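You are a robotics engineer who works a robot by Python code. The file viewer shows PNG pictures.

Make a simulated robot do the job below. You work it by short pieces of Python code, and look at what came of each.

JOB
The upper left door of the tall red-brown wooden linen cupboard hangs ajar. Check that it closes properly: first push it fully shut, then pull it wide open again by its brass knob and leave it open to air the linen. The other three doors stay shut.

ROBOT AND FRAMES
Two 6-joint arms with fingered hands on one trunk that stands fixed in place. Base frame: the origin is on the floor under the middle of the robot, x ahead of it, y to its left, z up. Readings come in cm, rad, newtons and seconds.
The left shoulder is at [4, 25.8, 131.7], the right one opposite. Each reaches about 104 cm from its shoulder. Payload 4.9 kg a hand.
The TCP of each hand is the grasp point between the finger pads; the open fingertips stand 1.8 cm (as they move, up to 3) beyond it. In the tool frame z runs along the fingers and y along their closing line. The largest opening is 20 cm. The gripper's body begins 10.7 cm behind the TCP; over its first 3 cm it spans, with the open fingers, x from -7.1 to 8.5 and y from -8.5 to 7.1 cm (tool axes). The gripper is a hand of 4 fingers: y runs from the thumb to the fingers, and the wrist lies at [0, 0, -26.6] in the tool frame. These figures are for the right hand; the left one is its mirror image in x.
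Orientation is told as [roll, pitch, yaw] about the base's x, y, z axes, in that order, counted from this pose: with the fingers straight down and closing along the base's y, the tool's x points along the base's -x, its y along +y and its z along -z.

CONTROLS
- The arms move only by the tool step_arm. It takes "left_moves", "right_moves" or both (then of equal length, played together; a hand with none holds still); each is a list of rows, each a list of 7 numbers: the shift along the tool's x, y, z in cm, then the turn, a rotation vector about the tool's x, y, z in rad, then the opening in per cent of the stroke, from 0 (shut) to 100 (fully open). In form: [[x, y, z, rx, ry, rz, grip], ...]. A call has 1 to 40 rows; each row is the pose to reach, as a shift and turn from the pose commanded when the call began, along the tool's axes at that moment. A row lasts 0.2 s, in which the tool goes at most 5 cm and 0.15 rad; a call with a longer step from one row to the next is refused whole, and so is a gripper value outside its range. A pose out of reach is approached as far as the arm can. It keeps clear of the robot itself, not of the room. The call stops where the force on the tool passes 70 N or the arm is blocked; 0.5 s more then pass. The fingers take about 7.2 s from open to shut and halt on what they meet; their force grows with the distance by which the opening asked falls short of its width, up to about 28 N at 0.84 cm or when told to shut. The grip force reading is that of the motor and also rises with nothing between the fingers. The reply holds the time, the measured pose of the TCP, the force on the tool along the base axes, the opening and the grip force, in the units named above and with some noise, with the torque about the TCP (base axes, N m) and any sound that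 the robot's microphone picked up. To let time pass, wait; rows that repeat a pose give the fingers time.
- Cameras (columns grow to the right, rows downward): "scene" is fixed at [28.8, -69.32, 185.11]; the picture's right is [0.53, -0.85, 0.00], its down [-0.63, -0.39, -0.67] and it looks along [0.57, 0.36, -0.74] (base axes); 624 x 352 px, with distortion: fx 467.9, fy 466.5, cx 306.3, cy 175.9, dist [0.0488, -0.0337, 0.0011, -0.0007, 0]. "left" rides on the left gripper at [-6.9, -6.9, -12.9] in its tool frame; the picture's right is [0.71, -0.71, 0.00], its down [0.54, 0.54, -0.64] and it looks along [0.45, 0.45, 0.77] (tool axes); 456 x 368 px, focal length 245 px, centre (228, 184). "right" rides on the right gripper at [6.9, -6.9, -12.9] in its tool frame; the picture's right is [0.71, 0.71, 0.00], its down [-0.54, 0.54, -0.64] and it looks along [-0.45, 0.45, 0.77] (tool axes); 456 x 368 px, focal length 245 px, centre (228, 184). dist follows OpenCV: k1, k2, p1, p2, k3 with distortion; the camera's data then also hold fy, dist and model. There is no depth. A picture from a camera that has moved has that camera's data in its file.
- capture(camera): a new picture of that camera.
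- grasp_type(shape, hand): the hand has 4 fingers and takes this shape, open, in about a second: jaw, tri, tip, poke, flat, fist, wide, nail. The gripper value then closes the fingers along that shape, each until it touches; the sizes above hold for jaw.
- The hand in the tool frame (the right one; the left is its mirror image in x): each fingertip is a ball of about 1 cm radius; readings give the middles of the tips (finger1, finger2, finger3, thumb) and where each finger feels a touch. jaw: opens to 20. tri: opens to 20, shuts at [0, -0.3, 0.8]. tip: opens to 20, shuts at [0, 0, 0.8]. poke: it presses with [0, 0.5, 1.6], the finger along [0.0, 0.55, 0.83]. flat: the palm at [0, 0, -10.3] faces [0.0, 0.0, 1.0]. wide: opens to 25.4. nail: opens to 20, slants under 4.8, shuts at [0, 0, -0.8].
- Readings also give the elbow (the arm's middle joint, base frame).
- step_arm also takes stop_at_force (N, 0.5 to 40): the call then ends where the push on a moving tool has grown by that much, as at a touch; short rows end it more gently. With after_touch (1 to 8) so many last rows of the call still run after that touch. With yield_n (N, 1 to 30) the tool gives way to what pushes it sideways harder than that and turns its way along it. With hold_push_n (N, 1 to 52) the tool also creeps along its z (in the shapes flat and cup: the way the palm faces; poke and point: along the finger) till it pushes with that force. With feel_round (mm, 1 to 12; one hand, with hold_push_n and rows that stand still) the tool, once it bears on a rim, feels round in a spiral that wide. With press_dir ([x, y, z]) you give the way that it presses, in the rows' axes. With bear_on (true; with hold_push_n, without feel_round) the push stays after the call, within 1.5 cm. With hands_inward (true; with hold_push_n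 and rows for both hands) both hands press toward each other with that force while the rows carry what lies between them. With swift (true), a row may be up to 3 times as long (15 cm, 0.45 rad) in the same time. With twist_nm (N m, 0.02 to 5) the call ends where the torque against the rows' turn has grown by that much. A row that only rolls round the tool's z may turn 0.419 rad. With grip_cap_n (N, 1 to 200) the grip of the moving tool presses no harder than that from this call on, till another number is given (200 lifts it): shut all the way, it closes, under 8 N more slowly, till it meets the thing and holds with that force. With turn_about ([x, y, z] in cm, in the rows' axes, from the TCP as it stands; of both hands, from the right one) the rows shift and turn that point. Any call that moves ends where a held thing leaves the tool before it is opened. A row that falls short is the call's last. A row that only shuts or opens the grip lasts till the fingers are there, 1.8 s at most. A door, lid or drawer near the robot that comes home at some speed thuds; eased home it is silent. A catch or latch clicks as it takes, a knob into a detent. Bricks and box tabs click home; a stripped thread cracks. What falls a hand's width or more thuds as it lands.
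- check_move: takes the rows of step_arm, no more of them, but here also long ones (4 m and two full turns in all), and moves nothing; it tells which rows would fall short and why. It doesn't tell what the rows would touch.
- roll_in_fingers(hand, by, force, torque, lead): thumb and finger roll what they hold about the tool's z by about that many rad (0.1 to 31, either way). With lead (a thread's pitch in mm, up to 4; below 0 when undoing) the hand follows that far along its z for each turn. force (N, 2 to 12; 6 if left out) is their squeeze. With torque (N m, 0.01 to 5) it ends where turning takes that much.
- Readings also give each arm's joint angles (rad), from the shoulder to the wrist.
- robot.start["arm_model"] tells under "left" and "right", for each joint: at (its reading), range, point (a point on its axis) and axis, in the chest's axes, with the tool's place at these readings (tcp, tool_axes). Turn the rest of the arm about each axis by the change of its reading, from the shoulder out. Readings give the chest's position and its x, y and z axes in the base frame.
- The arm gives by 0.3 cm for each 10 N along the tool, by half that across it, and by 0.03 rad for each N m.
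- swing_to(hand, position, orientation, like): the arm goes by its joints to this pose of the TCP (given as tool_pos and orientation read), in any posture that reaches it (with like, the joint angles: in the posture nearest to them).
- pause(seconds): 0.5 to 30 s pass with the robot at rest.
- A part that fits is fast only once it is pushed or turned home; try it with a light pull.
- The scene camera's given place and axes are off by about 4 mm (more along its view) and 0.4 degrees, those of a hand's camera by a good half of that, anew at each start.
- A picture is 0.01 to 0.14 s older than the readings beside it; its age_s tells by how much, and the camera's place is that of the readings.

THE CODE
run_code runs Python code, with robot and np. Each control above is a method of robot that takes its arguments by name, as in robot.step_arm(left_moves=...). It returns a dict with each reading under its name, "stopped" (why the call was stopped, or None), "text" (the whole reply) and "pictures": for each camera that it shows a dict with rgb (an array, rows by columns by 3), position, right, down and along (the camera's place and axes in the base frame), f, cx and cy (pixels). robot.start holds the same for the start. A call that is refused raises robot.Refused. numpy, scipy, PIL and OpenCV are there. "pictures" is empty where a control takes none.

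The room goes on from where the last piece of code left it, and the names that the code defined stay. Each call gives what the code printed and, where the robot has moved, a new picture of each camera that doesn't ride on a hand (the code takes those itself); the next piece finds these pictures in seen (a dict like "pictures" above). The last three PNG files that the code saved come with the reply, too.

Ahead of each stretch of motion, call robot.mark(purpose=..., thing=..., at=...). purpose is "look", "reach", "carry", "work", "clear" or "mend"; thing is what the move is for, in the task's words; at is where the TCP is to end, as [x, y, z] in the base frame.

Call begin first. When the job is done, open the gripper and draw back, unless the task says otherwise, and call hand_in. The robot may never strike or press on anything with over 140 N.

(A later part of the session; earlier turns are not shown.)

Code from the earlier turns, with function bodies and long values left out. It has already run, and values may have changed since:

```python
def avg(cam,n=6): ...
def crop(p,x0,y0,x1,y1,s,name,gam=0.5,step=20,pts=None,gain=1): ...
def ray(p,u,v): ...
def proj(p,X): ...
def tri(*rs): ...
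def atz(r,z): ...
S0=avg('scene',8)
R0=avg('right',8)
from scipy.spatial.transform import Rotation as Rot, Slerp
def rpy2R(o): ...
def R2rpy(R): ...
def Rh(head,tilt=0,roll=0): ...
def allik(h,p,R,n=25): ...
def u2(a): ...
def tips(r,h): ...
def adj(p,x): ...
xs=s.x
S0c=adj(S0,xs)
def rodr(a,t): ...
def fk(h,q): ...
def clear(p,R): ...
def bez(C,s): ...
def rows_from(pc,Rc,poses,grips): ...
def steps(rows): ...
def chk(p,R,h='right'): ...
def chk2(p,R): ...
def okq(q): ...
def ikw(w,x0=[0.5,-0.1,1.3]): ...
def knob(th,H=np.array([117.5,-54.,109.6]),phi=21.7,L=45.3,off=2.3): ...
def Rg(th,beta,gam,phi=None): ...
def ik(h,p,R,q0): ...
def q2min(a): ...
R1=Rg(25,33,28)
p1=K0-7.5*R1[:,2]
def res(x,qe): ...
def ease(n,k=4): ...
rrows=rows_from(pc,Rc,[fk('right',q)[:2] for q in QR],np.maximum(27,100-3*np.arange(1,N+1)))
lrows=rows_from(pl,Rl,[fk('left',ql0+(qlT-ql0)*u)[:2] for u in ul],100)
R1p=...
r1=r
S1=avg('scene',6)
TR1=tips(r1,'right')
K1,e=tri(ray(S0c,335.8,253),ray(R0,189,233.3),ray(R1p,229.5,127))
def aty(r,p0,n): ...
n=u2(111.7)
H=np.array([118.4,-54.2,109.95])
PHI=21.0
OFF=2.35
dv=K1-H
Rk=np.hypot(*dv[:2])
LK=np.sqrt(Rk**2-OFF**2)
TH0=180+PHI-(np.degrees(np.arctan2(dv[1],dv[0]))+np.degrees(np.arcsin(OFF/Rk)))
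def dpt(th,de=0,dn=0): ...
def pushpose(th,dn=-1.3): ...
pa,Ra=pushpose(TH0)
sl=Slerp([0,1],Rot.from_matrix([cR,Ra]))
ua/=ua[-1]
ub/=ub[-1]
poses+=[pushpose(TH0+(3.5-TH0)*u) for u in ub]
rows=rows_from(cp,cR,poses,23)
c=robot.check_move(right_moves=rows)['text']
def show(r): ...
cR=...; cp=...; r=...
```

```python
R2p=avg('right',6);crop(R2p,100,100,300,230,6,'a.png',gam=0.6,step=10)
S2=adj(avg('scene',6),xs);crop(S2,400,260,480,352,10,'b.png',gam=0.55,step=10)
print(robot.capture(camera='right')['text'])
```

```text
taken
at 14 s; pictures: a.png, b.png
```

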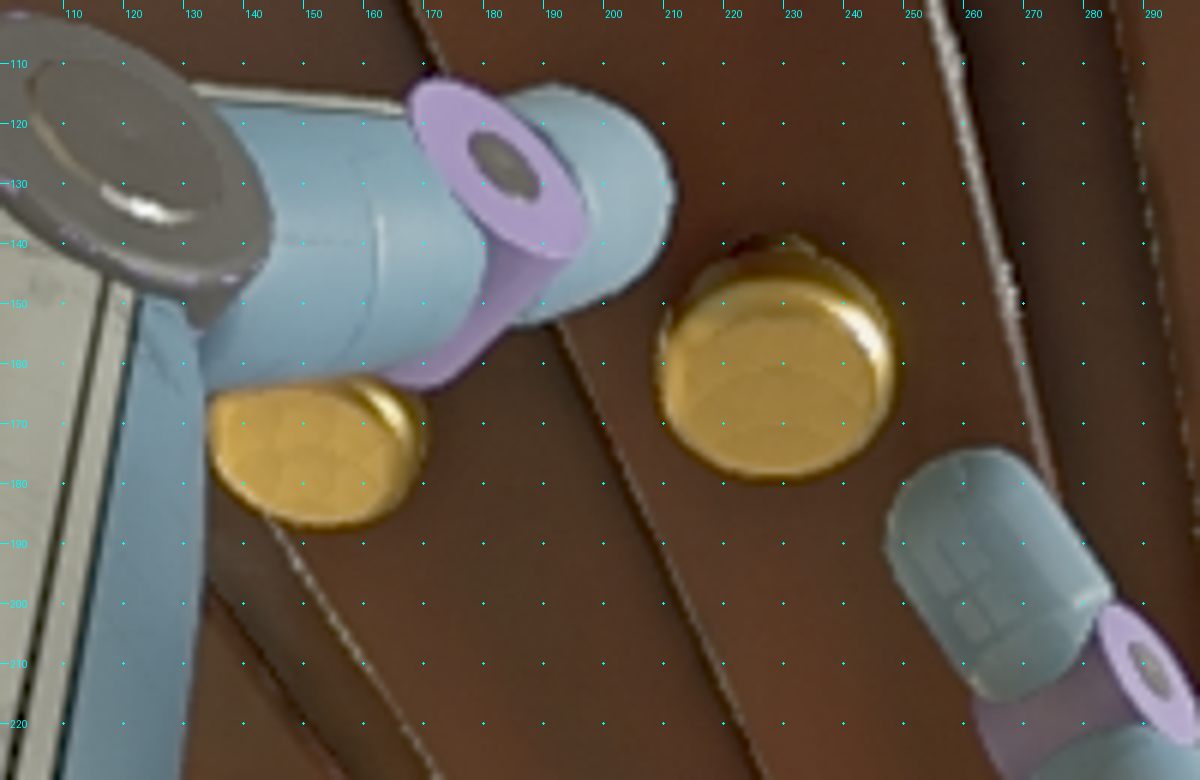

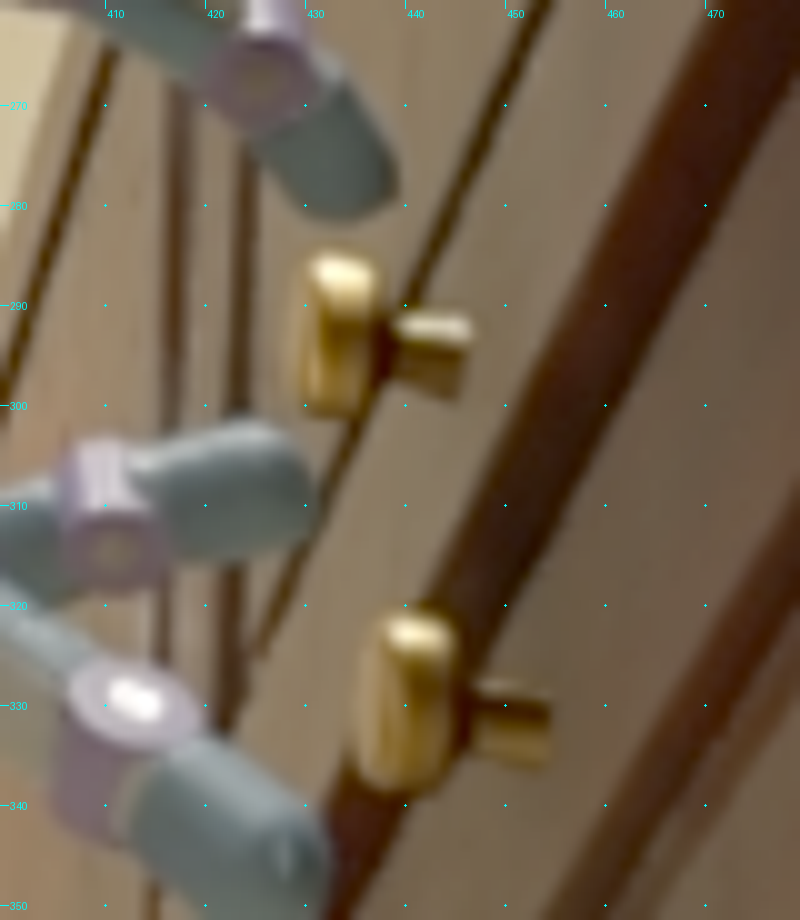

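```python
K2,e=tri(ray(S2,433.2,293),ray(R2p,228.7,160.5));print(K2,e)
KR,e=tri(ray(S2,440,329.8),ray(R2p,152,171.5));print(KR,e)
print('proud',(K2-KR)@u2(90+PHI),'radius',np.hypot(*(K2-H)[:2]),Rk, 'model closed',(dpt(0)-KR)@u2(90+PHI))
poses=[pushpose(t) for t in [2.9,2.3,1.7,1.2,0.8,0.5,0.25,0,-0.2,-0.4,-0.6,-0.8,-1.0,-1.2]]
rows=rows_from(cp,cR,poses,23)
r=robot.step_arm(right_moves=rows,stop_at_force=6);show(r);r3=r
R3p=avg('right',6);crop(R3p,0,0,456,368,3,'a.png',gam=0.6)
S3=adj(avg('scene',6),xs);crop(S3,400,260,480,352,10,'b.png',gam=0.55,step=10)
```

```text
[ 74.059 -67.699 109.99 ] [np.float64(0.01), np.float64(0.01)]
[ 68.545 -71.094 109.857] [np.float64(0.09), np.float64(0.09)]
proud 1.1938185062369893 radius 46.349816288696495 46.52385876956373 model closed 0.2557564499942976
t: 16.4
right_tool_pos: [74.58, -69.2, 109.97]
right_orientation: [1.57, -0.49, -2.769]
right_wrist_force: [-1.2, 1.1, 0.7]
right_wrist_torque: [-0.03, -0.02, -0.01]
right_gripper_width: 4.44
right_gripper_force: 0.1
right_shape: tip
right_fingertips: [[14.6, 0.02, -1.27], [-0.01, 3.2, 0.79], [-14.53, -0.03, -1.18], [-0.06, -3.27, 0.8]]
right_touch: [-, [0.19, 2.96, 1.89], -, -]
right_joint angles: [0.578, 0.347, 0.0, 1.203, -0.794, -1.279, 1.18]
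right_elbow: [25.84, -38.42, 103.8]
stopped in row 12 (right hand): the force on the tool changed by as much as was asked; the commanded pose now lies on the row's line, as far along as the tool got
at 16 s; pictures: scene, a.png, b.png
```

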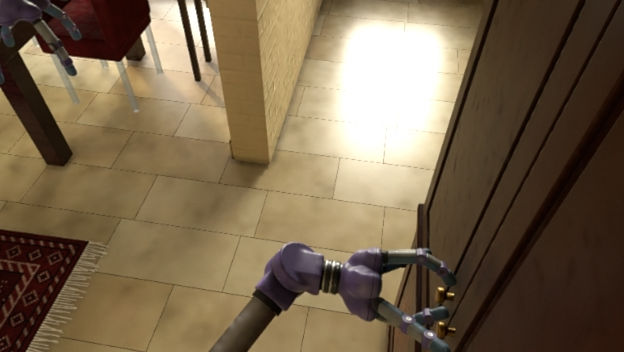

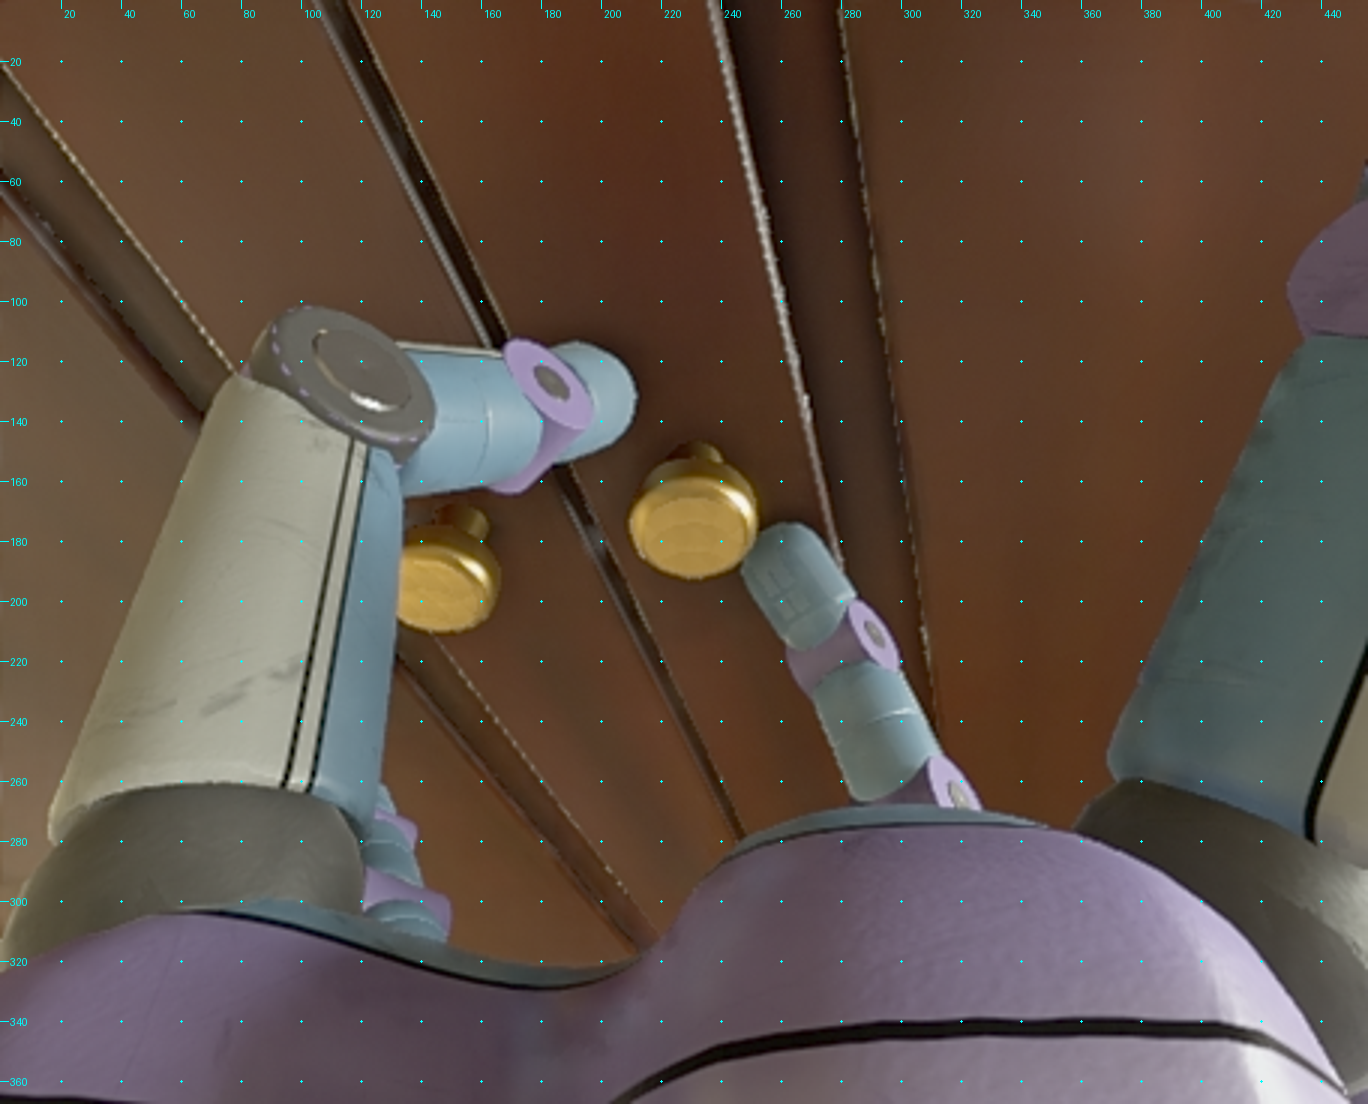

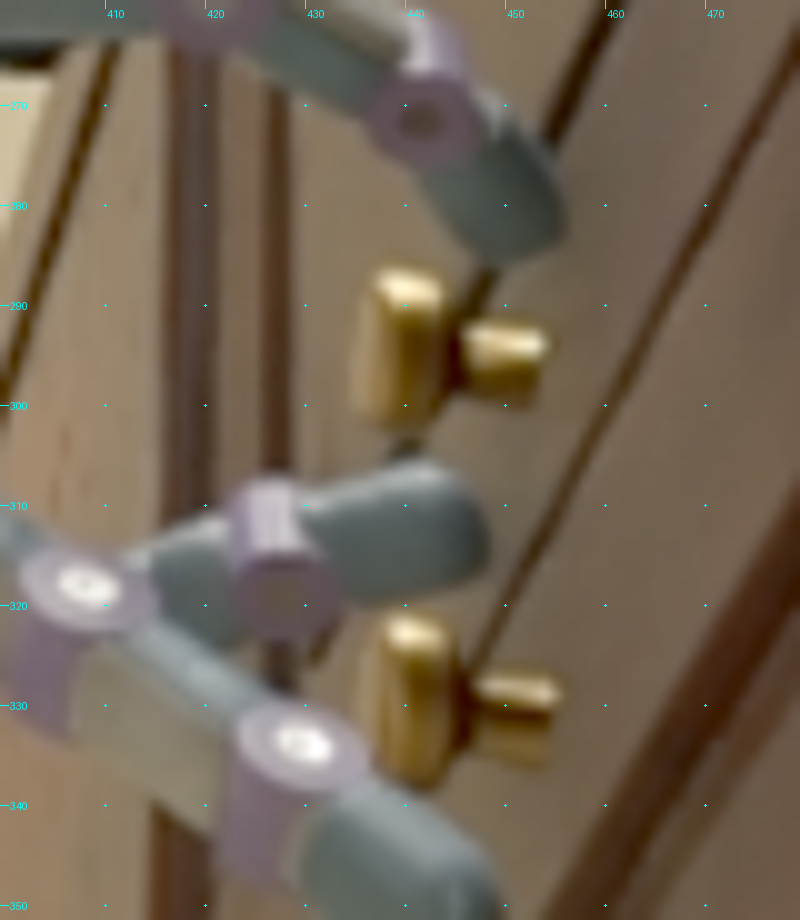

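```python
K3,e=tri(ray(S3,439.8,294.5),ray(R3p,230.6,172.7));print(K3,e)
print('proud',(K3-KR)@u2(111.7))
p3=np.array(r3['right_tool_pos']);R3=rpy2R(r3['right_orientation'])
print('knob in tool',R3.T@(K3-p3),'dia',42.7/245.3*((K3-R3p['position'])@R3p['along']))
crop(R1p,0,150,70,300,7,'a.png',gam=0.45,step=10)
crop(S3,400,0,540,240,5,'b.png',gam=0.5,step=10)
crop(S0c,400,0,540,240,5,'c.png',gam=0.5,step=10)
```

```text
[ 74.591 -68.737 109.808] [np.float64(0.07), np.float64(0.07)]
proud -0.045587940339316714
knob in tool [ 0.234 -0.059 -0.427] dia 2.7333513558106315
at 16 s; pictures: a.png, b.png, c.png
```

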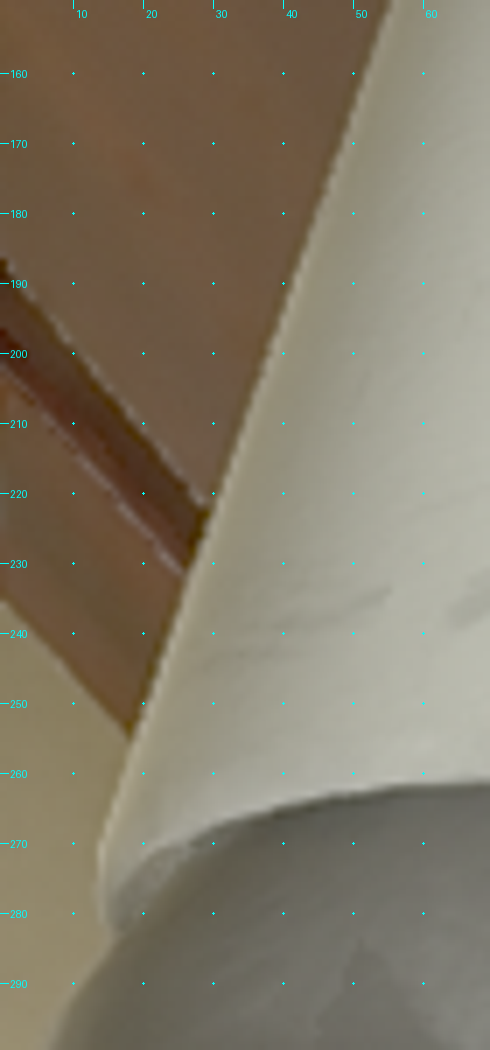

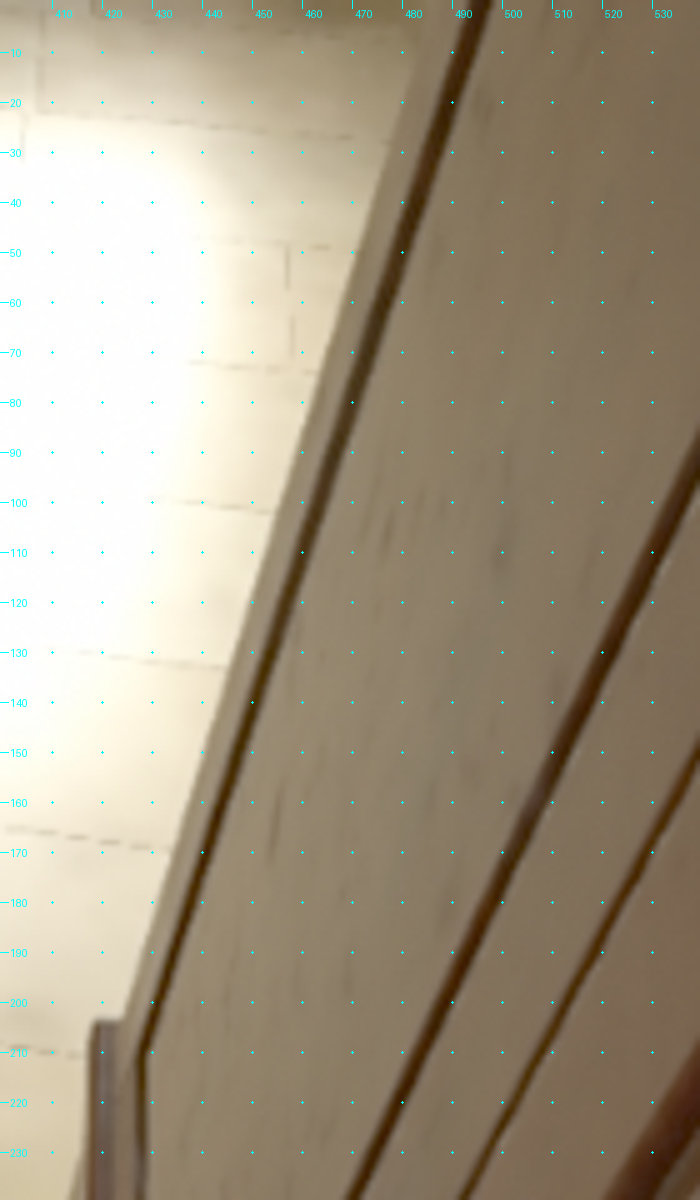

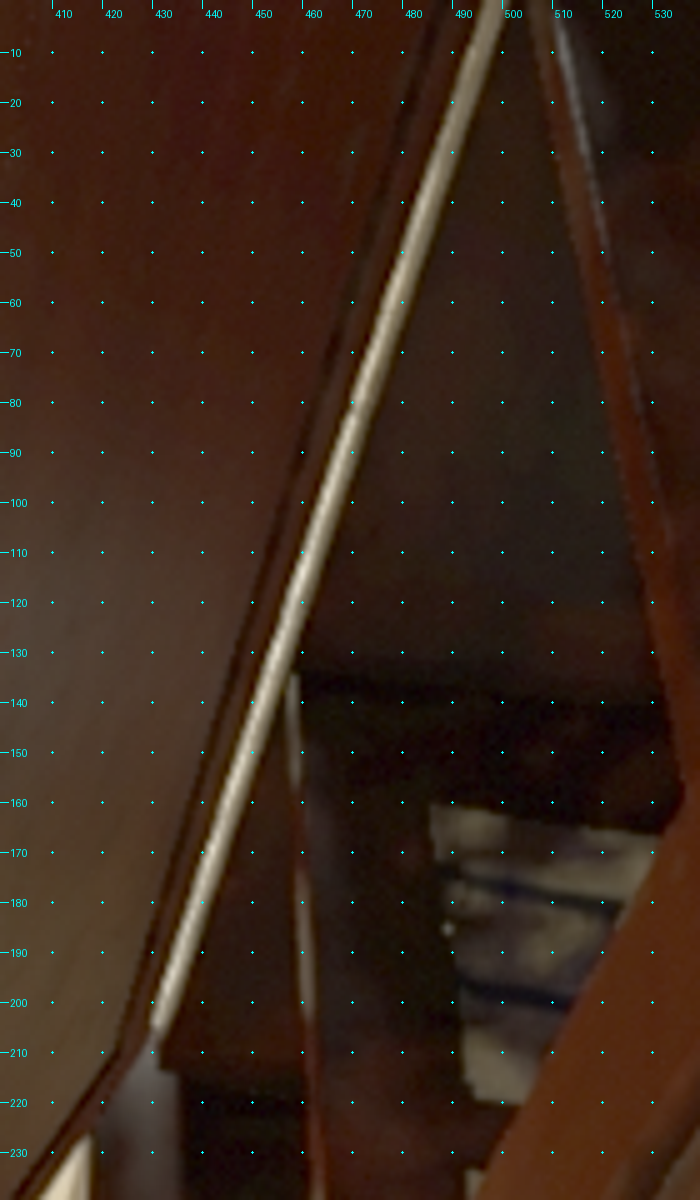

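```python
a=atz(ray(S0c,417,240),78.5);b=atz(ray(S0c,415,350),78.5);print(a,b,np.degrees(np.arctan2(*(a-b)[1::-1])))
for phi in [21.3,21.7,22.1]:
    n=u2(90+phi);f0=(K3+KR)/2-2.33*n
    print(phi,'right door',[round((aty(ray(R1p,*uv),f0,n)-f0)@u2(phi),2) for uv in [(0,201.5),(25.5,231.5),(0,235.5),(18,255)]],
      'left door',[round((aty(ray(S3,*uv),f0,n)-f0)@u2(phi),2) for uv in [(424.5,200),(445.5,132),(471.5,50)]])
print([atz(ray(S0c,430.5,206),z) for z in [78,78.8,79.6]])
print('bottom',[aty(ray(R0,*uv),K1-2.33*u2(87.5),u2(87.5)) for uv in [(196,138)]])
for rr in [ray(R0,196,138),ray(S0c,331.7,340)]:
    print(aty(rr,np.array([69.2,-51.4,0]),u2(0)))
print([aty(ray(R1p,*uv),f0,n) for uv in [(0,25),(52,0)]],aty(ray(R0,119.5,130),f0,n))
mid=(K1+K3)/2;dd=K1-K3;nn=np.array([dd[1],-dd[0],0]);nn/=np.linalg.norm(nn);print([mid+t*nn for t in [43,44,45,46]])
```

```text
[105.782 -57.342  78.5  ] [ 77.551 -68.645  78.5  ] 21.820641978872164
21.3 right door [np.float64(-42.43), np.float64(-42.38), np.float64(-48.34), np.float64(-48.25)] left door [np.float64(50.22), np.float64(49.92), np.float64(49.28)]
21.7 right door [np.float64(-42.8), np.float64(-42.76), np.float64(-48.81), np.float64(-48.72)] left door [np.float64(48.53), np.float64(48.25), np.float64(47.64)]
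22.1 right door [np.float64(-43.18), np.float64(-43.14), np.float64(-49.29), np.float64(-49.2)] left door [np.float64(46.95), np.float64(46.69), np.float64(46.1)]
[array([119.234, -55.957,  78.   ]), array([118.556, -56.06 ,  78.8  ]), array([117.877, -56.162,  79.6  ])]
bottom [array([ 70.736, -51.521,  76.235])]
[ 69.2   -51.528  78.872]
[ 69.2   -51.566  79.218]
[array([ 52.836, -80.037,  87.304]), array([ 61.675, -76.448,  87.513])] [ 72.066 -72.228  78.927]
[array([116.03 , -53.628, 109.868]), array([117.022, -53.504, 109.868]), array([118.014, -53.379, 109.868]), array([119.006, -53.254, 109.868])]
at 16 s; pictures: none, as the robot has not moved
```

```python
H=np.array([117.5,-53.9,109.9]);PHI=21.65
KC=np.array([74.53,-68.76,109.9])
def kn(th): return H+Rot.from_rotvec([0,0,-np.radians(th)]).apply(KC-H)
print(kn(24.9),K1)
SH=np.array([4,-25.81,131.7])
def marg(th,b,g):
    R=Rg(th,b,g);w=kn(th)-(26.57+0.8)*R[:,2];d=np.linalg.norm(w-SH)
    if d>77.0: return -1,d
    x,e=ikw(w,[0.9,-0.3,0.9]);return x[1]-q2min(x[0]),d
for g in [0,10,15,20,28]:
    print('gamma',g)
    for th in [40,45,50,55,60,65,70,73,75,77,79]:
        ok=[b for b in range(10,125,1) if b>1.6*th-50 and b<2.2*th-35 and marg(th,b,g)[0]>0.003]
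        print('  ',th,(min(ok),max(ok),len(ok)) if ok else None,end='')
    print()
```

```text
[ 72.268 -49.287 109.9  ] [ 72.14  -49.25  109.928]
gamma 0
   40 (16, 35, 20)   45 (27, 39, 13)   50 (37, 46, 10)   55 (49, 54, 6)   60 (61, 65, 5)   65 (74, 76, 3)   70 (87, 89, 3)   73 (95, 98, 4)   75 (100, 104, 5)   77 (106, 110, 5)   79 (112, 118, 7)
gamma 10
   40 (16, 35, 20)   45 (26, 39, 14)   50 (36, 46, 11)   55 (47, 54, 8)   60 (59, 64, 6)   65 (72, 74, 3)   70 (84, 84, 1)   73 (92, 92, 1)   75 (98, 100, 3)   77 (103, 110, 8)   79 (109, 118, 10)
gamma 15
   40 (16, 36, 21)   45 (25, 40, 16)   50 (36, 47, 12)   55 (47, 55, 9)   60 (59, 65, 7)   65 (71, 74, 4)   70 (84, 84, 1)   73 (92, 92, 1)   75 (97, 104, 8)   77 (102, 111, 10)   79 (108, 119, 12)
gamma 20
   40 (16, 38, 23)   45 (25, 42, 18)   50 (36, 48, 13)   55 (47, 57, 11)   60 (59, 67, 9)   65 (71, 77, 7)   70 (83, 87, 5)   73 (91, 99, 9)   75 (96, 106, 11)   77 (102, 113, 12)   79 (107, 124, 18)
gamma 28
   40 (16, 45, 30)   45 (26, 47, 22)   50 (36, 53, 18)   55 (48, 61, 14)   60 (59, 71, 13)   65 (71, 83, 13)   70 (83, 96, 14)   73 (91, 106, 16)   75 (96, 115, 20)   77 (102, 124, 23)   79 (107, 124, 18)
at 16 s; pictures: none, as the robot has not moved
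```

```python
GAM=25
cp,cR=p3.copy(),R3.copy()
Rgp=Rg(0,0,GAM);pg=p3+R3@np.array([0.25,-0.03,-1.3])
sl=Slerp([0,1],Rot.from_matrix([cR,Rgp]))
poses=[(cp+(pg-cp)*u,sl(u).as_matrix()) for u in [0.35,0.75,1,1]]
robot.mark(purpose="reach",thing="brass knob of the upper left door",at=[float(v) for v in pg])
r=robot.step_arm(right_moves=rows_from(cp,cR,poses,[23,21,18,0]),grip_cap_n=14);show(r);r4=r
R4p=avg('right',6);crop(R4p,130,90,330,240,6,'a.png',gam=0.6,step=10)
S4=adj(avg('scene',6),xs);crop(S4,400,260,480,352,10,'b.png',gam=0.55,step=10)
print(pg)
```

```text
t: 19.0
right_tool_pos: [74.31, -67.85, 109.73]
right_orientation: [1.567, -0.434, -2.759]
right_wrist_force: [0.9, -0.2, -0.4]
right_wrist_torque: [0.04, 0.0, 0.02]
right_gripper_width: 2.08
right_gripper_force: 14.0
right_shape: tip
right_fingertips: [[12.98, 0.1, 0.06], [0.06, 2.17, 0.82], [-12.91, -0.02, 0.03], [-0.01, -1.85, 0.78]]
right_touch: [-, [-0.05, 1.42, 0.81], -, [-0.26, -1.27, 0.89]]
right_joint angles: [0.555, 0.333, 0.0, 1.239, -0.787, -1.293, 1.223]
right_elbow: [25.65, -38.03, 103.59]
[ 74.3   -67.914 109.827]
at 19 s; pictures: scene, a.png, b.png
```

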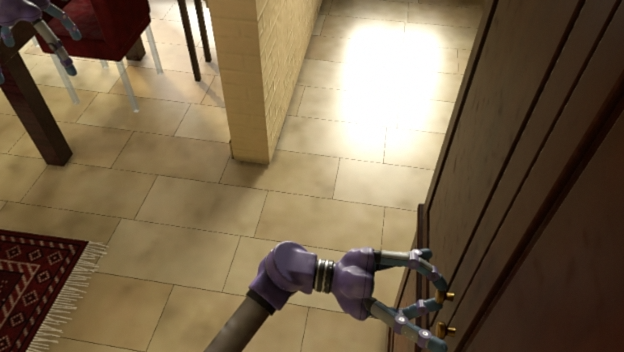

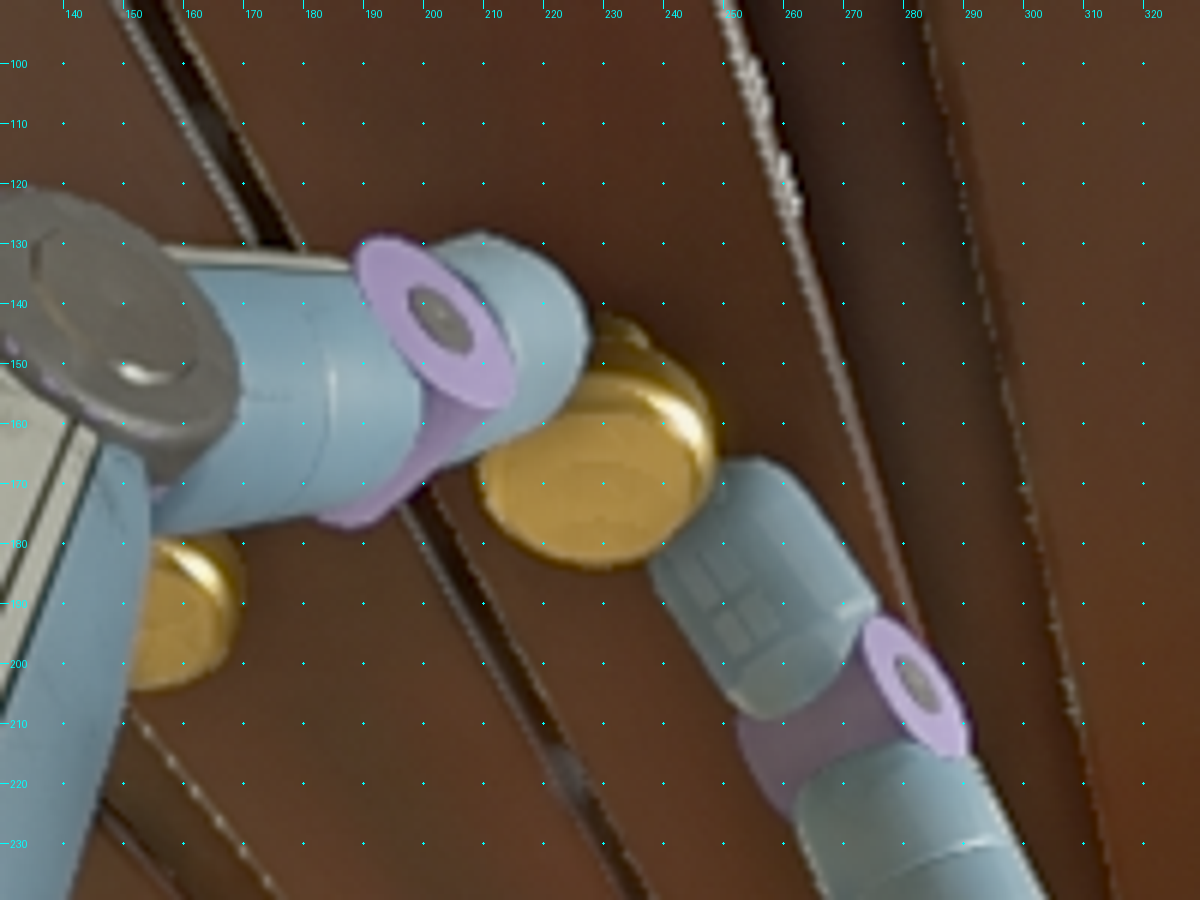

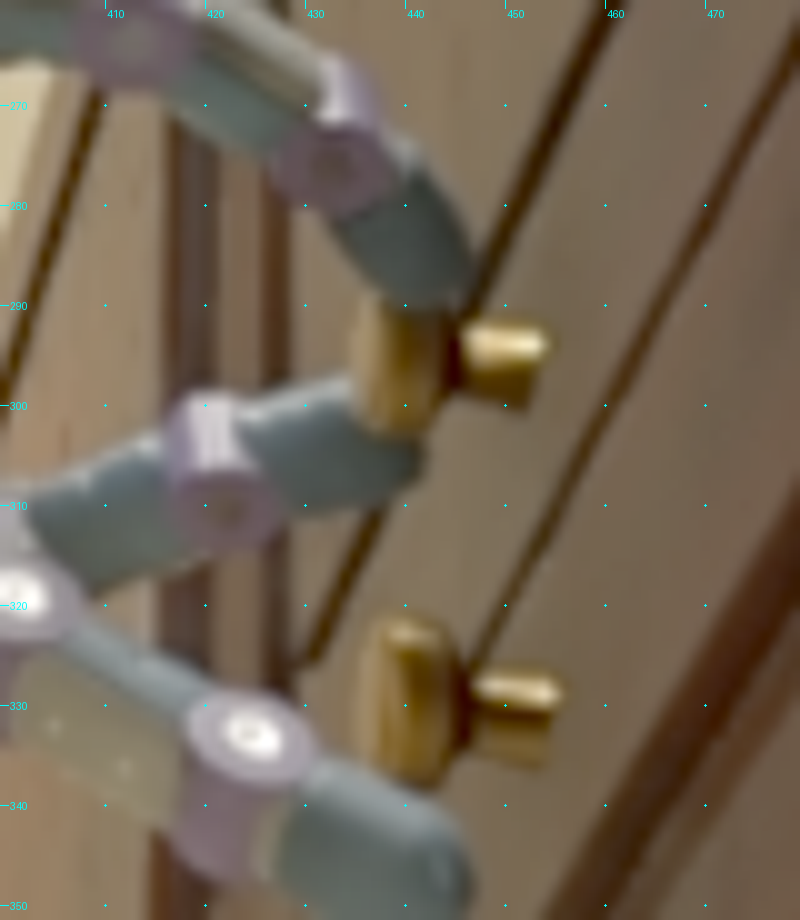

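```python
from scipy.interpolate import PchipInterpolator
BE=PchipInterpolator([0,10,20,30,40,45,50,55,60,65,70,73,75,77],[0,9,17.5,25,33,38.5,45.5,54,64.5,76,88,95,99,103])
cp=(pg+np.array(r4['right_tool_pos']))/2;cR=Rgp.copy()
PV=np.array([0,0,0.82]);KC=cp+cR@PV;H[2]=KC[2];print(KC)
def pull(th):
    R=Rg(th,float(BE(th)),GAM);return kn(th)-R@PV,R
print(robot.check_move(right_moves=rows_from(cp,cR,[pull(t) for t in np.linspace(2,77,40)],0))['text'])
poses=[pull(45*u) for u in ease(30,6)]
rows=rows_from(cp,cR,poses,0);print(steps(rows))
c=robot.check_move(right_moves=rows)['text'];print(c)
if c.startswith('every row'):
    robot.mark(purpose="work",thing="upper left door: pull it wide open by its brass knob",at=[float(v) for v in poses[-1][0]])
    r=robot.step_arm(right_moves=rows);show(r);r5=r;cp,cR=poses[-1];print(cp)
    R5p=avg('right',6);crop(R5p,0,0,456,368,3,'a.png',gam=0.6,pts=proj(R5p,kn(45)))
```

```text
[ 74.607 -68.644 109.778]
right hand would fall short: row 27, 28, 29, 30, 31, 32, 33, 34, 35, 36, 37, 38, 39, 40 (row 27: the arm would meet the robot's body; short by 0.6 cm and 0.017 rad; no clear posture reaches the last pose from here; it does with the tool turned by [0.349, 0.14, 0.367] rad about the base axes)
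right fingertips at the last pose, as now bent (base frame): [[101.5, -5.5, 111.4], [93.7, -16.2, 111.7], [83.9, -24.3, 108.9], [92.8, -14.8, 108.2]]
(np.float64(1.4270209124103537), np.float64(0.01435636562095994))
every row is in reach
right fingertips at the last pose, as now bent (base frame): [[88.1, -29.5, 105.7], [77.4, -34.4, 111.7], [64.8, -37.1, 114.3], [75.9, -33.8, 108.2]]
t: 20.4
right_tool_pos: [73.41, -64.87, 109.7]
right_orientation: [1.542, -0.437, -2.756]
right_wrist_force: [-0.8, -0.1, 0.5]
right_wrist_torque: [-0.01, 0.01, -0.01]
right_gripper_width: 0.9
right_gripper_force: 0.0
right_shape: tip
right_fingertips: [[14.24, -0.02, -1.1], [0.05, 1.43, 0.72], [-14.27, 0.0, -0.99], [0.08, -1.25, 0.75]]
right_joint angles: [0.524, 0.288, 0.0, 1.321, -0.77, -1.36, 1.194]
right_elbow: [24.77, -36.42, 102.03]
stopped in row 5 (right hand): the held thing left the tool; the commanded pose is now the measured one
[ 76.574 -33.223 109.994]
at 20 s; pictures: scene, a.png
```

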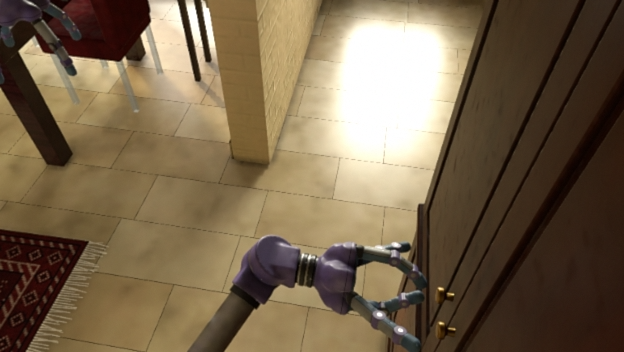

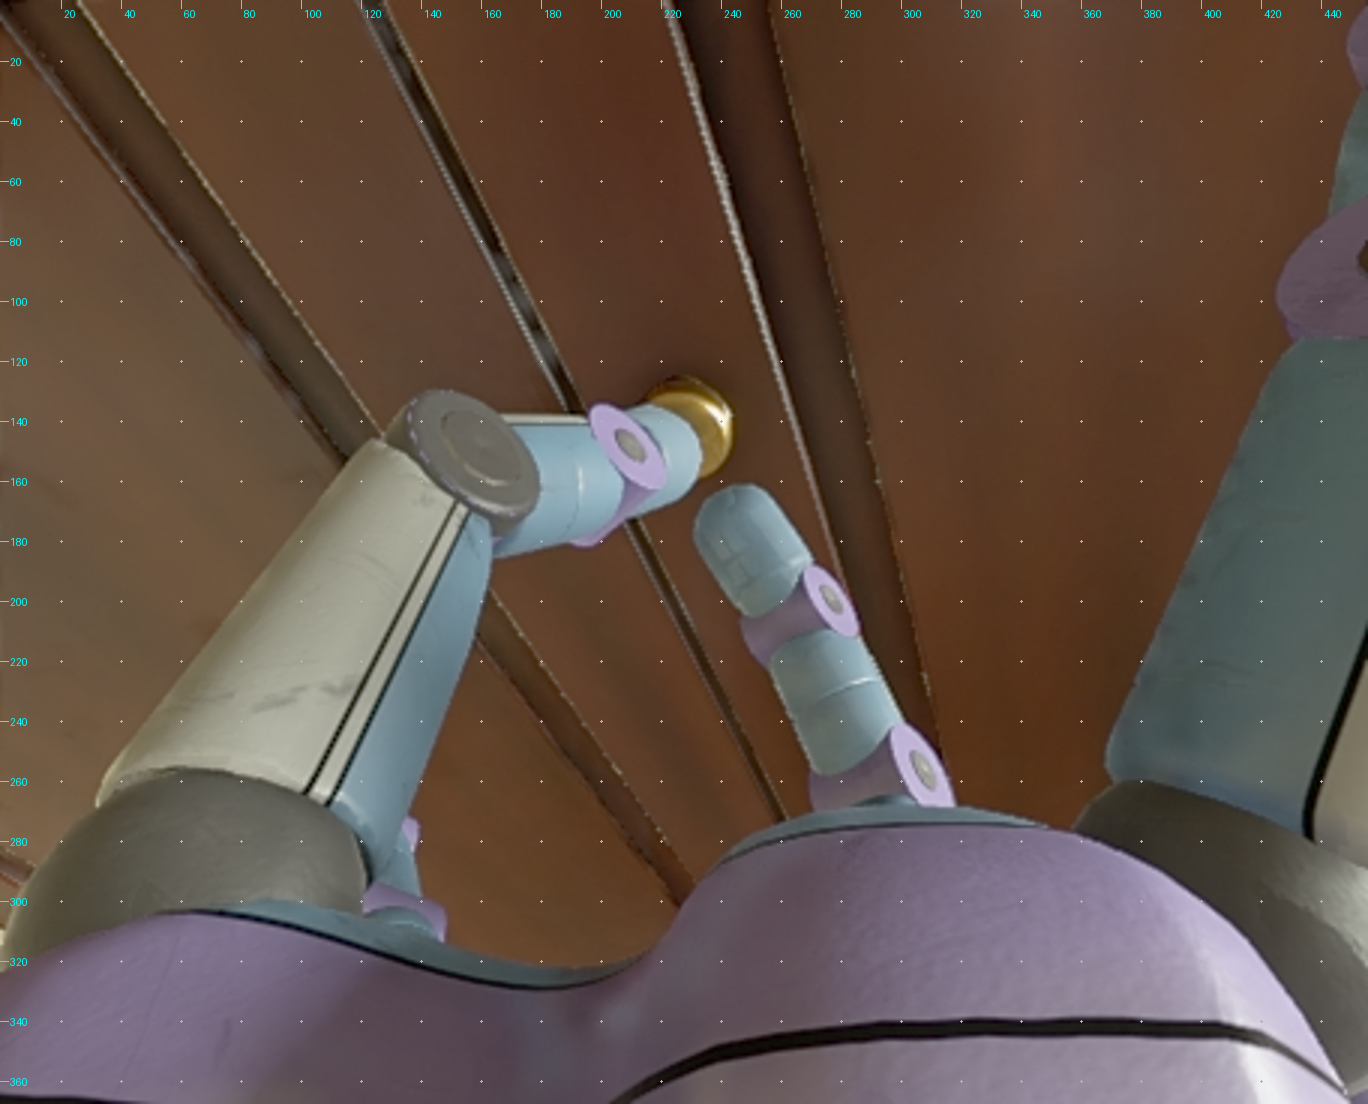

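```python
cp=np.array(r5['right_tool_pos']);cR=rpy2R(r5['right_orientation']);qn=np.array(r5['right_joint angles'])
def okpath(poses):
    t=robot.check_move(right_moves=rows_from(cp,cR,poses,10))['text'].split('\n')[0];return t
for a,el in [(0.6,1.2),(0.7,1.1),(0.8,1.0),(0.9,0.9),(1.0,0.8),(1.1,0.7),(1.2,0.6),(1.3,0.6)]:
    lo,hi=-0.42,-0.18
    for _ in range(6):
        m=(lo+hi)/2;qe=np.array([a,m,0,el,-0.75,-1.7,1.5]);qm=qe.copy();qm[1]=-0.1
        t=okpath([fk('right',q)[:2] for q in np.r_[np.linspace(qn,qm,6)[1:],np.linspace(qm,qe,6)[1:]]])
        if t.startswith('every'): hi=m
        else: lo=m;last=t
    print(a,round(lo,3),round(hi,3),last[27:130])
```

```text
0.6 -0.255 -0.251 : row 10 (row 10: the arm would meet the robot's body; short by 0.5 cm and 0.0 rad; no clear posture re
0.7 -0.281 -0.278 : row 10 (row 10: the arm would meet the robot's body; short by 0.3 cm and 0.0 rad; no clear posture re
0.8 -0.307 -0.304 : row 10 (row 10: the arm would meet the robot's body; short by 0.4 cm and 0.0 rad; no clear posture re
0.9 -0.334 -0.33 : row 10 (row 10: the arm would meet the robot's body; short by 0.6 cm and 0.0 rad; no clear posture re
1.0 -0.352 -0.349 : row 10 (row 10: the arm would meet the robot's body; short by 0.4 cm and 0.0 rad; no clear posture re
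1.1 -0.375 -0.371 : row 10 (row 10: the arm would meet the robot's body; short by 0.6 cm and 0.0 rad; no clear posture re
1.2 -0.394 -0.39 : row 10 (row 10: the arm would meet the robot's body; short by 0.5 cm and 0.0 rad; no clear posture re
1.3 -0.412 -0.409 : row 10 (row 10: the arm would meet the robot's body; short by 0.6 cm and 0.0 rad; no clear posture re
at 20 s; pictures: scene
```

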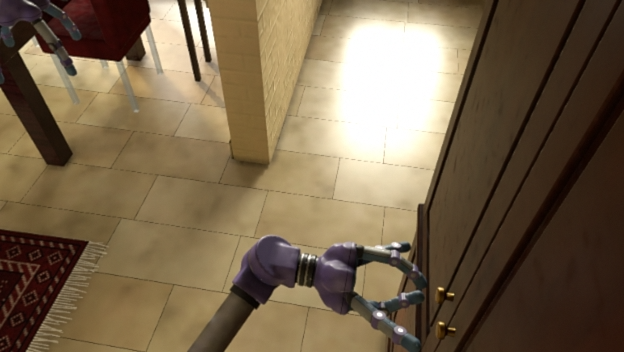

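```python
def q2min(a): return np.interp(a,[0,0.2,0.4,0.6,0.7,0.8,0.9,1.0,1.1,1.2,1.3],[-0.16,-0.15,-0.18,-0.245,-0.272,-0.298,-0.323,-0.343,-0.364,-0.384,-0.40])
for g in [20,28,32,35,38,42]:
    print('gamma',g)
    for th in [40,45,50,55,60,65,70,73,75,77]:
        bs=[b for b in range(10,120,1) if b>1.6*th-45 and b<2.2*th-35];ms=[marg(th,b,g)[0] for b in bs]
        ok=[b for b,m in zip(bs,ms) if m>0.003]
        print('  ',th,(min(ok),max(ok),len(ok),round(float(max(ms)),3)) if ok else None,end='')
    print()
```

```text
gamma 20
   40 (20, 37, 18, 0.114)   45 (28, 38, 11, 0.084)   50 (36, 43, 8, 0.075)   55 (47, 50, 4, 0.044)   60 (59, 59, 1, 0.013)   65 None   70 None   73 None   75 None   77 None
gamma 28
   40 (20, 43, 24, 0.123)   45 (28, 42, 15, 0.098)   50 (37, 46, 10, 0.08)   55 (48, 53, 6, 0.054)   60 (59, 62, 4, 0.041)   65 (71, 73, 3, 0.026)   70 (84, 84, 1, 0.013)   73 (91, 92, 2, 0.02)   75 (97, 98, 2, 0.014)   77 (102, 104, 3, 0.021)
gamma 32
   40 (20, 52, 33, 0.129)   45 (28, 45, 18, 0.107)   50 (37, 49, 13, 0.094)   55 (48, 56, 9, 0.071)   60 (60, 64, 5, 0.047)   65 (72, 75, 4, 0.034)   70 (84, 87, 4, 0.032)   73 (92, 95, 4, 0.028)   75 (97, 101, 5, 0.032)   77 (102, 108, 7, 0.038)
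gamma 35
   40 (20, 52, 33, 0.134)   45 (28, 49, 22, 0.116)   50 (38, 52, 15, 0.094)   55 (49, 58, 10, 0.074)   60 (61, 67, 7, 0.052)   65 (72, 78, 7, 0.052)   70 (84, 90, 7, 0.049)   73 (92, 99, 8, 0.045)   75 (97, 105, 9, 0.047)   77 (102, 119, 18, 0.053)
gamma 38
   40 (20, 52, 33, 0.14)   45 (28, 64, 37, 0.125)   50 (38, 57, 20, 0.108)   55 (50, 63, 14, 0.079)   60 (61, 71, 11, 0.07)   65 (73, 82, 10, 0.06)   70 (85, 118, 17, 0.058)   73 (92, 119, 28, 0.063)   75 (97, 119, 23, 0.065)   77 (103, 119, 17, 0.061)
gamma 42
   40 (20, 52, 33, 0.149)   45 (28, 64, 37, 0.14)   50 (39, 75, 37, 0.116)   55 (51, 86, 36, 0.093)   60 (62, 96, 35, 0.087)   65 (74, 107, 34, 0.079)   70 (86, 118, 33, 0.077)   73 (93, 119, 27, 0.081)   75 (98, 119, 22, 0.083)   77 (103, 119, 17, 0.086)
at 20 s; pictures: none, as the robot has not moved
```

```python
GAM=35
Rgp=Rg(0,0,GAM);pn=p3+R3@np.array([0.2,0.0,-0.15])
sl=Slerp([0,1],Rot.from_matrix([cR,Rgp]))
us=[0.03,0.08,0.15,0.24,0.36,0.52,0.7,0.86,0.96,1,1];ur=[.1,.25,.45,.65,.85,1,1,1,1,1,1]
poses=[(cp+(pn-cp)*u,sl(v).as_matrix()) for u,v in zip(us,ur)]
robot.mark(purpose="mend",thing="brass knob: grip it behind its head",at=[float(v) for v in pn])
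r=robot.step_arm(right_moves=rows_from(cp,cR,poses,[18]*10+[0]),grip_cap_n=28);show(r);r6=r
R6p=avg('right',6);crop(R6p,130,90,330,240,6,'a.png',gam=0.6,step=10)
S6=adj(avg('scene',6),xs);crop(S6,400,260,480,352,10,'b.png',gam=0.55,step=10)
print(pn)
```

```text
t: 24.2
right_tool_pos: [74.6, -69.04, 109.83]
right_orientation: [1.571, -0.612, -2.769]
right_wrist_force: [0.6, -3.1, -0.9]
right_wrist_torque: [0.01, 0.01, -0.04]
right_gripper_width: 1.73
right_gripper_force: 27.8
right_shape: tip
right_fingertips: [[13.06, 0.01, -0.21], [0.15, 1.62, 0.7], [-13.05, 0.04, -0.13], [0.07, -1.64, 0.7]]
right_touch: [-, [-0.11, 1.34, 0.55], -, [-0.12, -1.44, 0.4]]
right_joint angles: [0.574, 0.346, 0.0, 1.203, -0.799, -1.278, 1.061]
right_elbow: [25.97, -38.51, 104.06]
[ 74.69  -68.996 109.876]
at 24 s; pictures: scene, a.png, b.png
```

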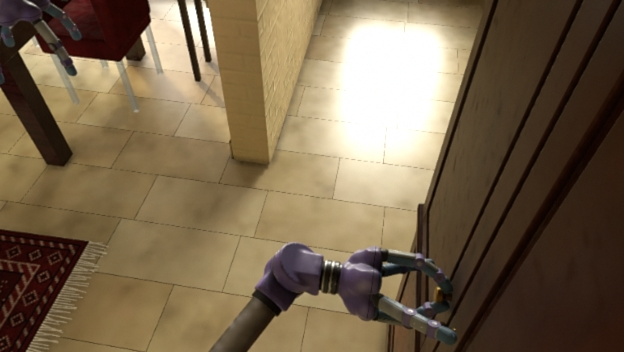

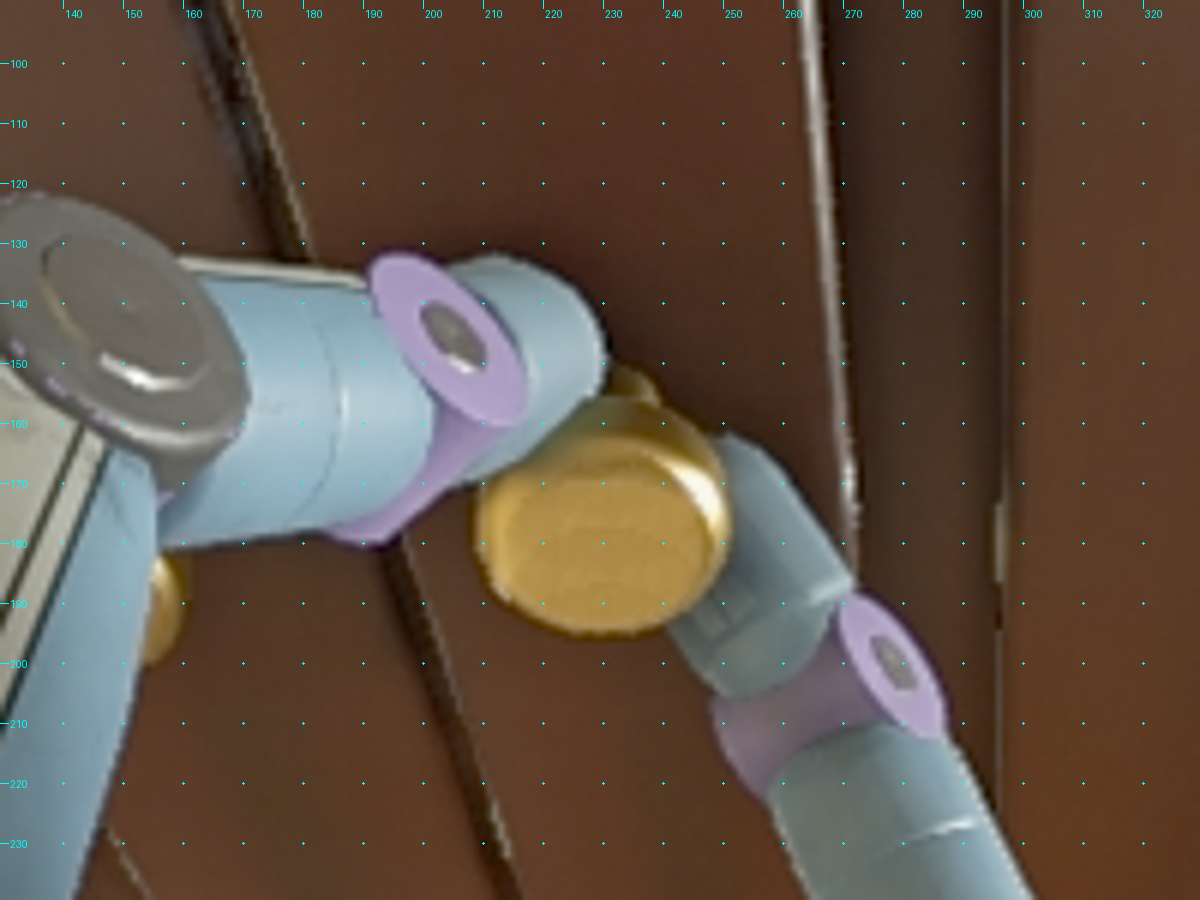

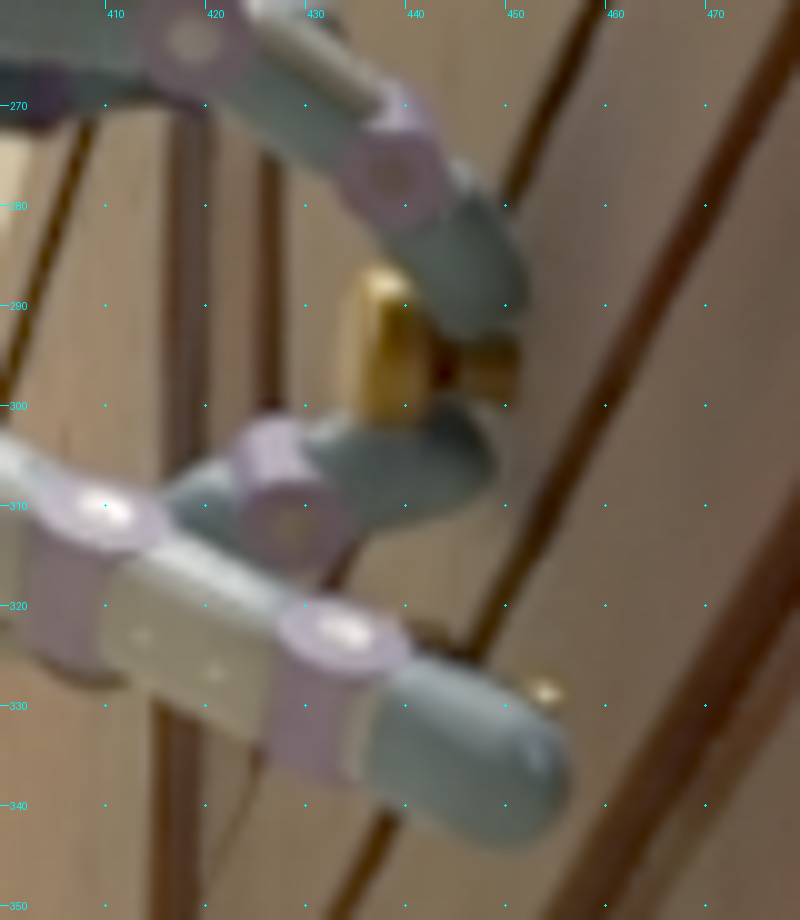

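```python
cp=(pn+np.array(r6['right_tool_pos']))/2;cR=Rgp.copy()
PV=np.array([0,0,0.7]);Kp=cp+cR@PV;H[2]=Kp[2];KC=H+Rot.from_rotvec([0,0,np.radians(0.4)]).apply(Kp-H)
BE=PchipInterpolator([0,4,10,20,30,40,45,50,55,60,65,70,73,75,77],[0,1,7,16,24,32,37.5,44.5,53,63,74,85.5,93,98,103])
poses=[pull(t) for t in [0.55,0.75,1.0,1.3,1.6,1.9,2.2,2.55,2.9,3.3,3.7,4.0]]
robot.mark(purpose="work",thing="upper left door: pull it wide open by its brass knob",at=[float(v) for v in poses[-1][0]])
r=robot.step_arm(right_moves=rows_from(cp,cR,poses,0));show(r);r7=r;cp,cR=poses[-1];print(cp)
R7p=avg('right',6);crop(R7p,130,90,330,240,6,'a.png',gam=0.6,step=10)
S7=adj(avg('scene',6),xs);crop(S7,380,260,480,352,10,'b.png',gam=0.55,step=10)
```

```text
t: 27.0
right_tool_pos: [73.77, -66.15, 109.84]
right_orientation: [1.56, -0.615, -2.819]
right_wrist_force: [-2.4, -2.0, -0.3]
right_wrist_torque: [0.05, 0.01, -0.23]
right_gripper_width: 1.73
right_gripper_force: 28.1
right_shape: tip
right_fingertips: [[11.49, 0.01, 0.61], [0.07, 1.56, 0.76], [-11.76, -0.01, 0.58], [0.07, -1.64, 0.7]]
right_touch: [-, [-0.1, 1.28, 0.45], -, [-0.25, -1.43, 0.65]]
right_joint angles: [0.579, 0.284, 0.0, 1.225, -0.819, -1.384, 1.079]
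right_elbow: [26.25, -36.09, 103.65]
[ 73.775 -66.299 109.86 ]
at 27 s; pictures: scene, a.png, b.png
```

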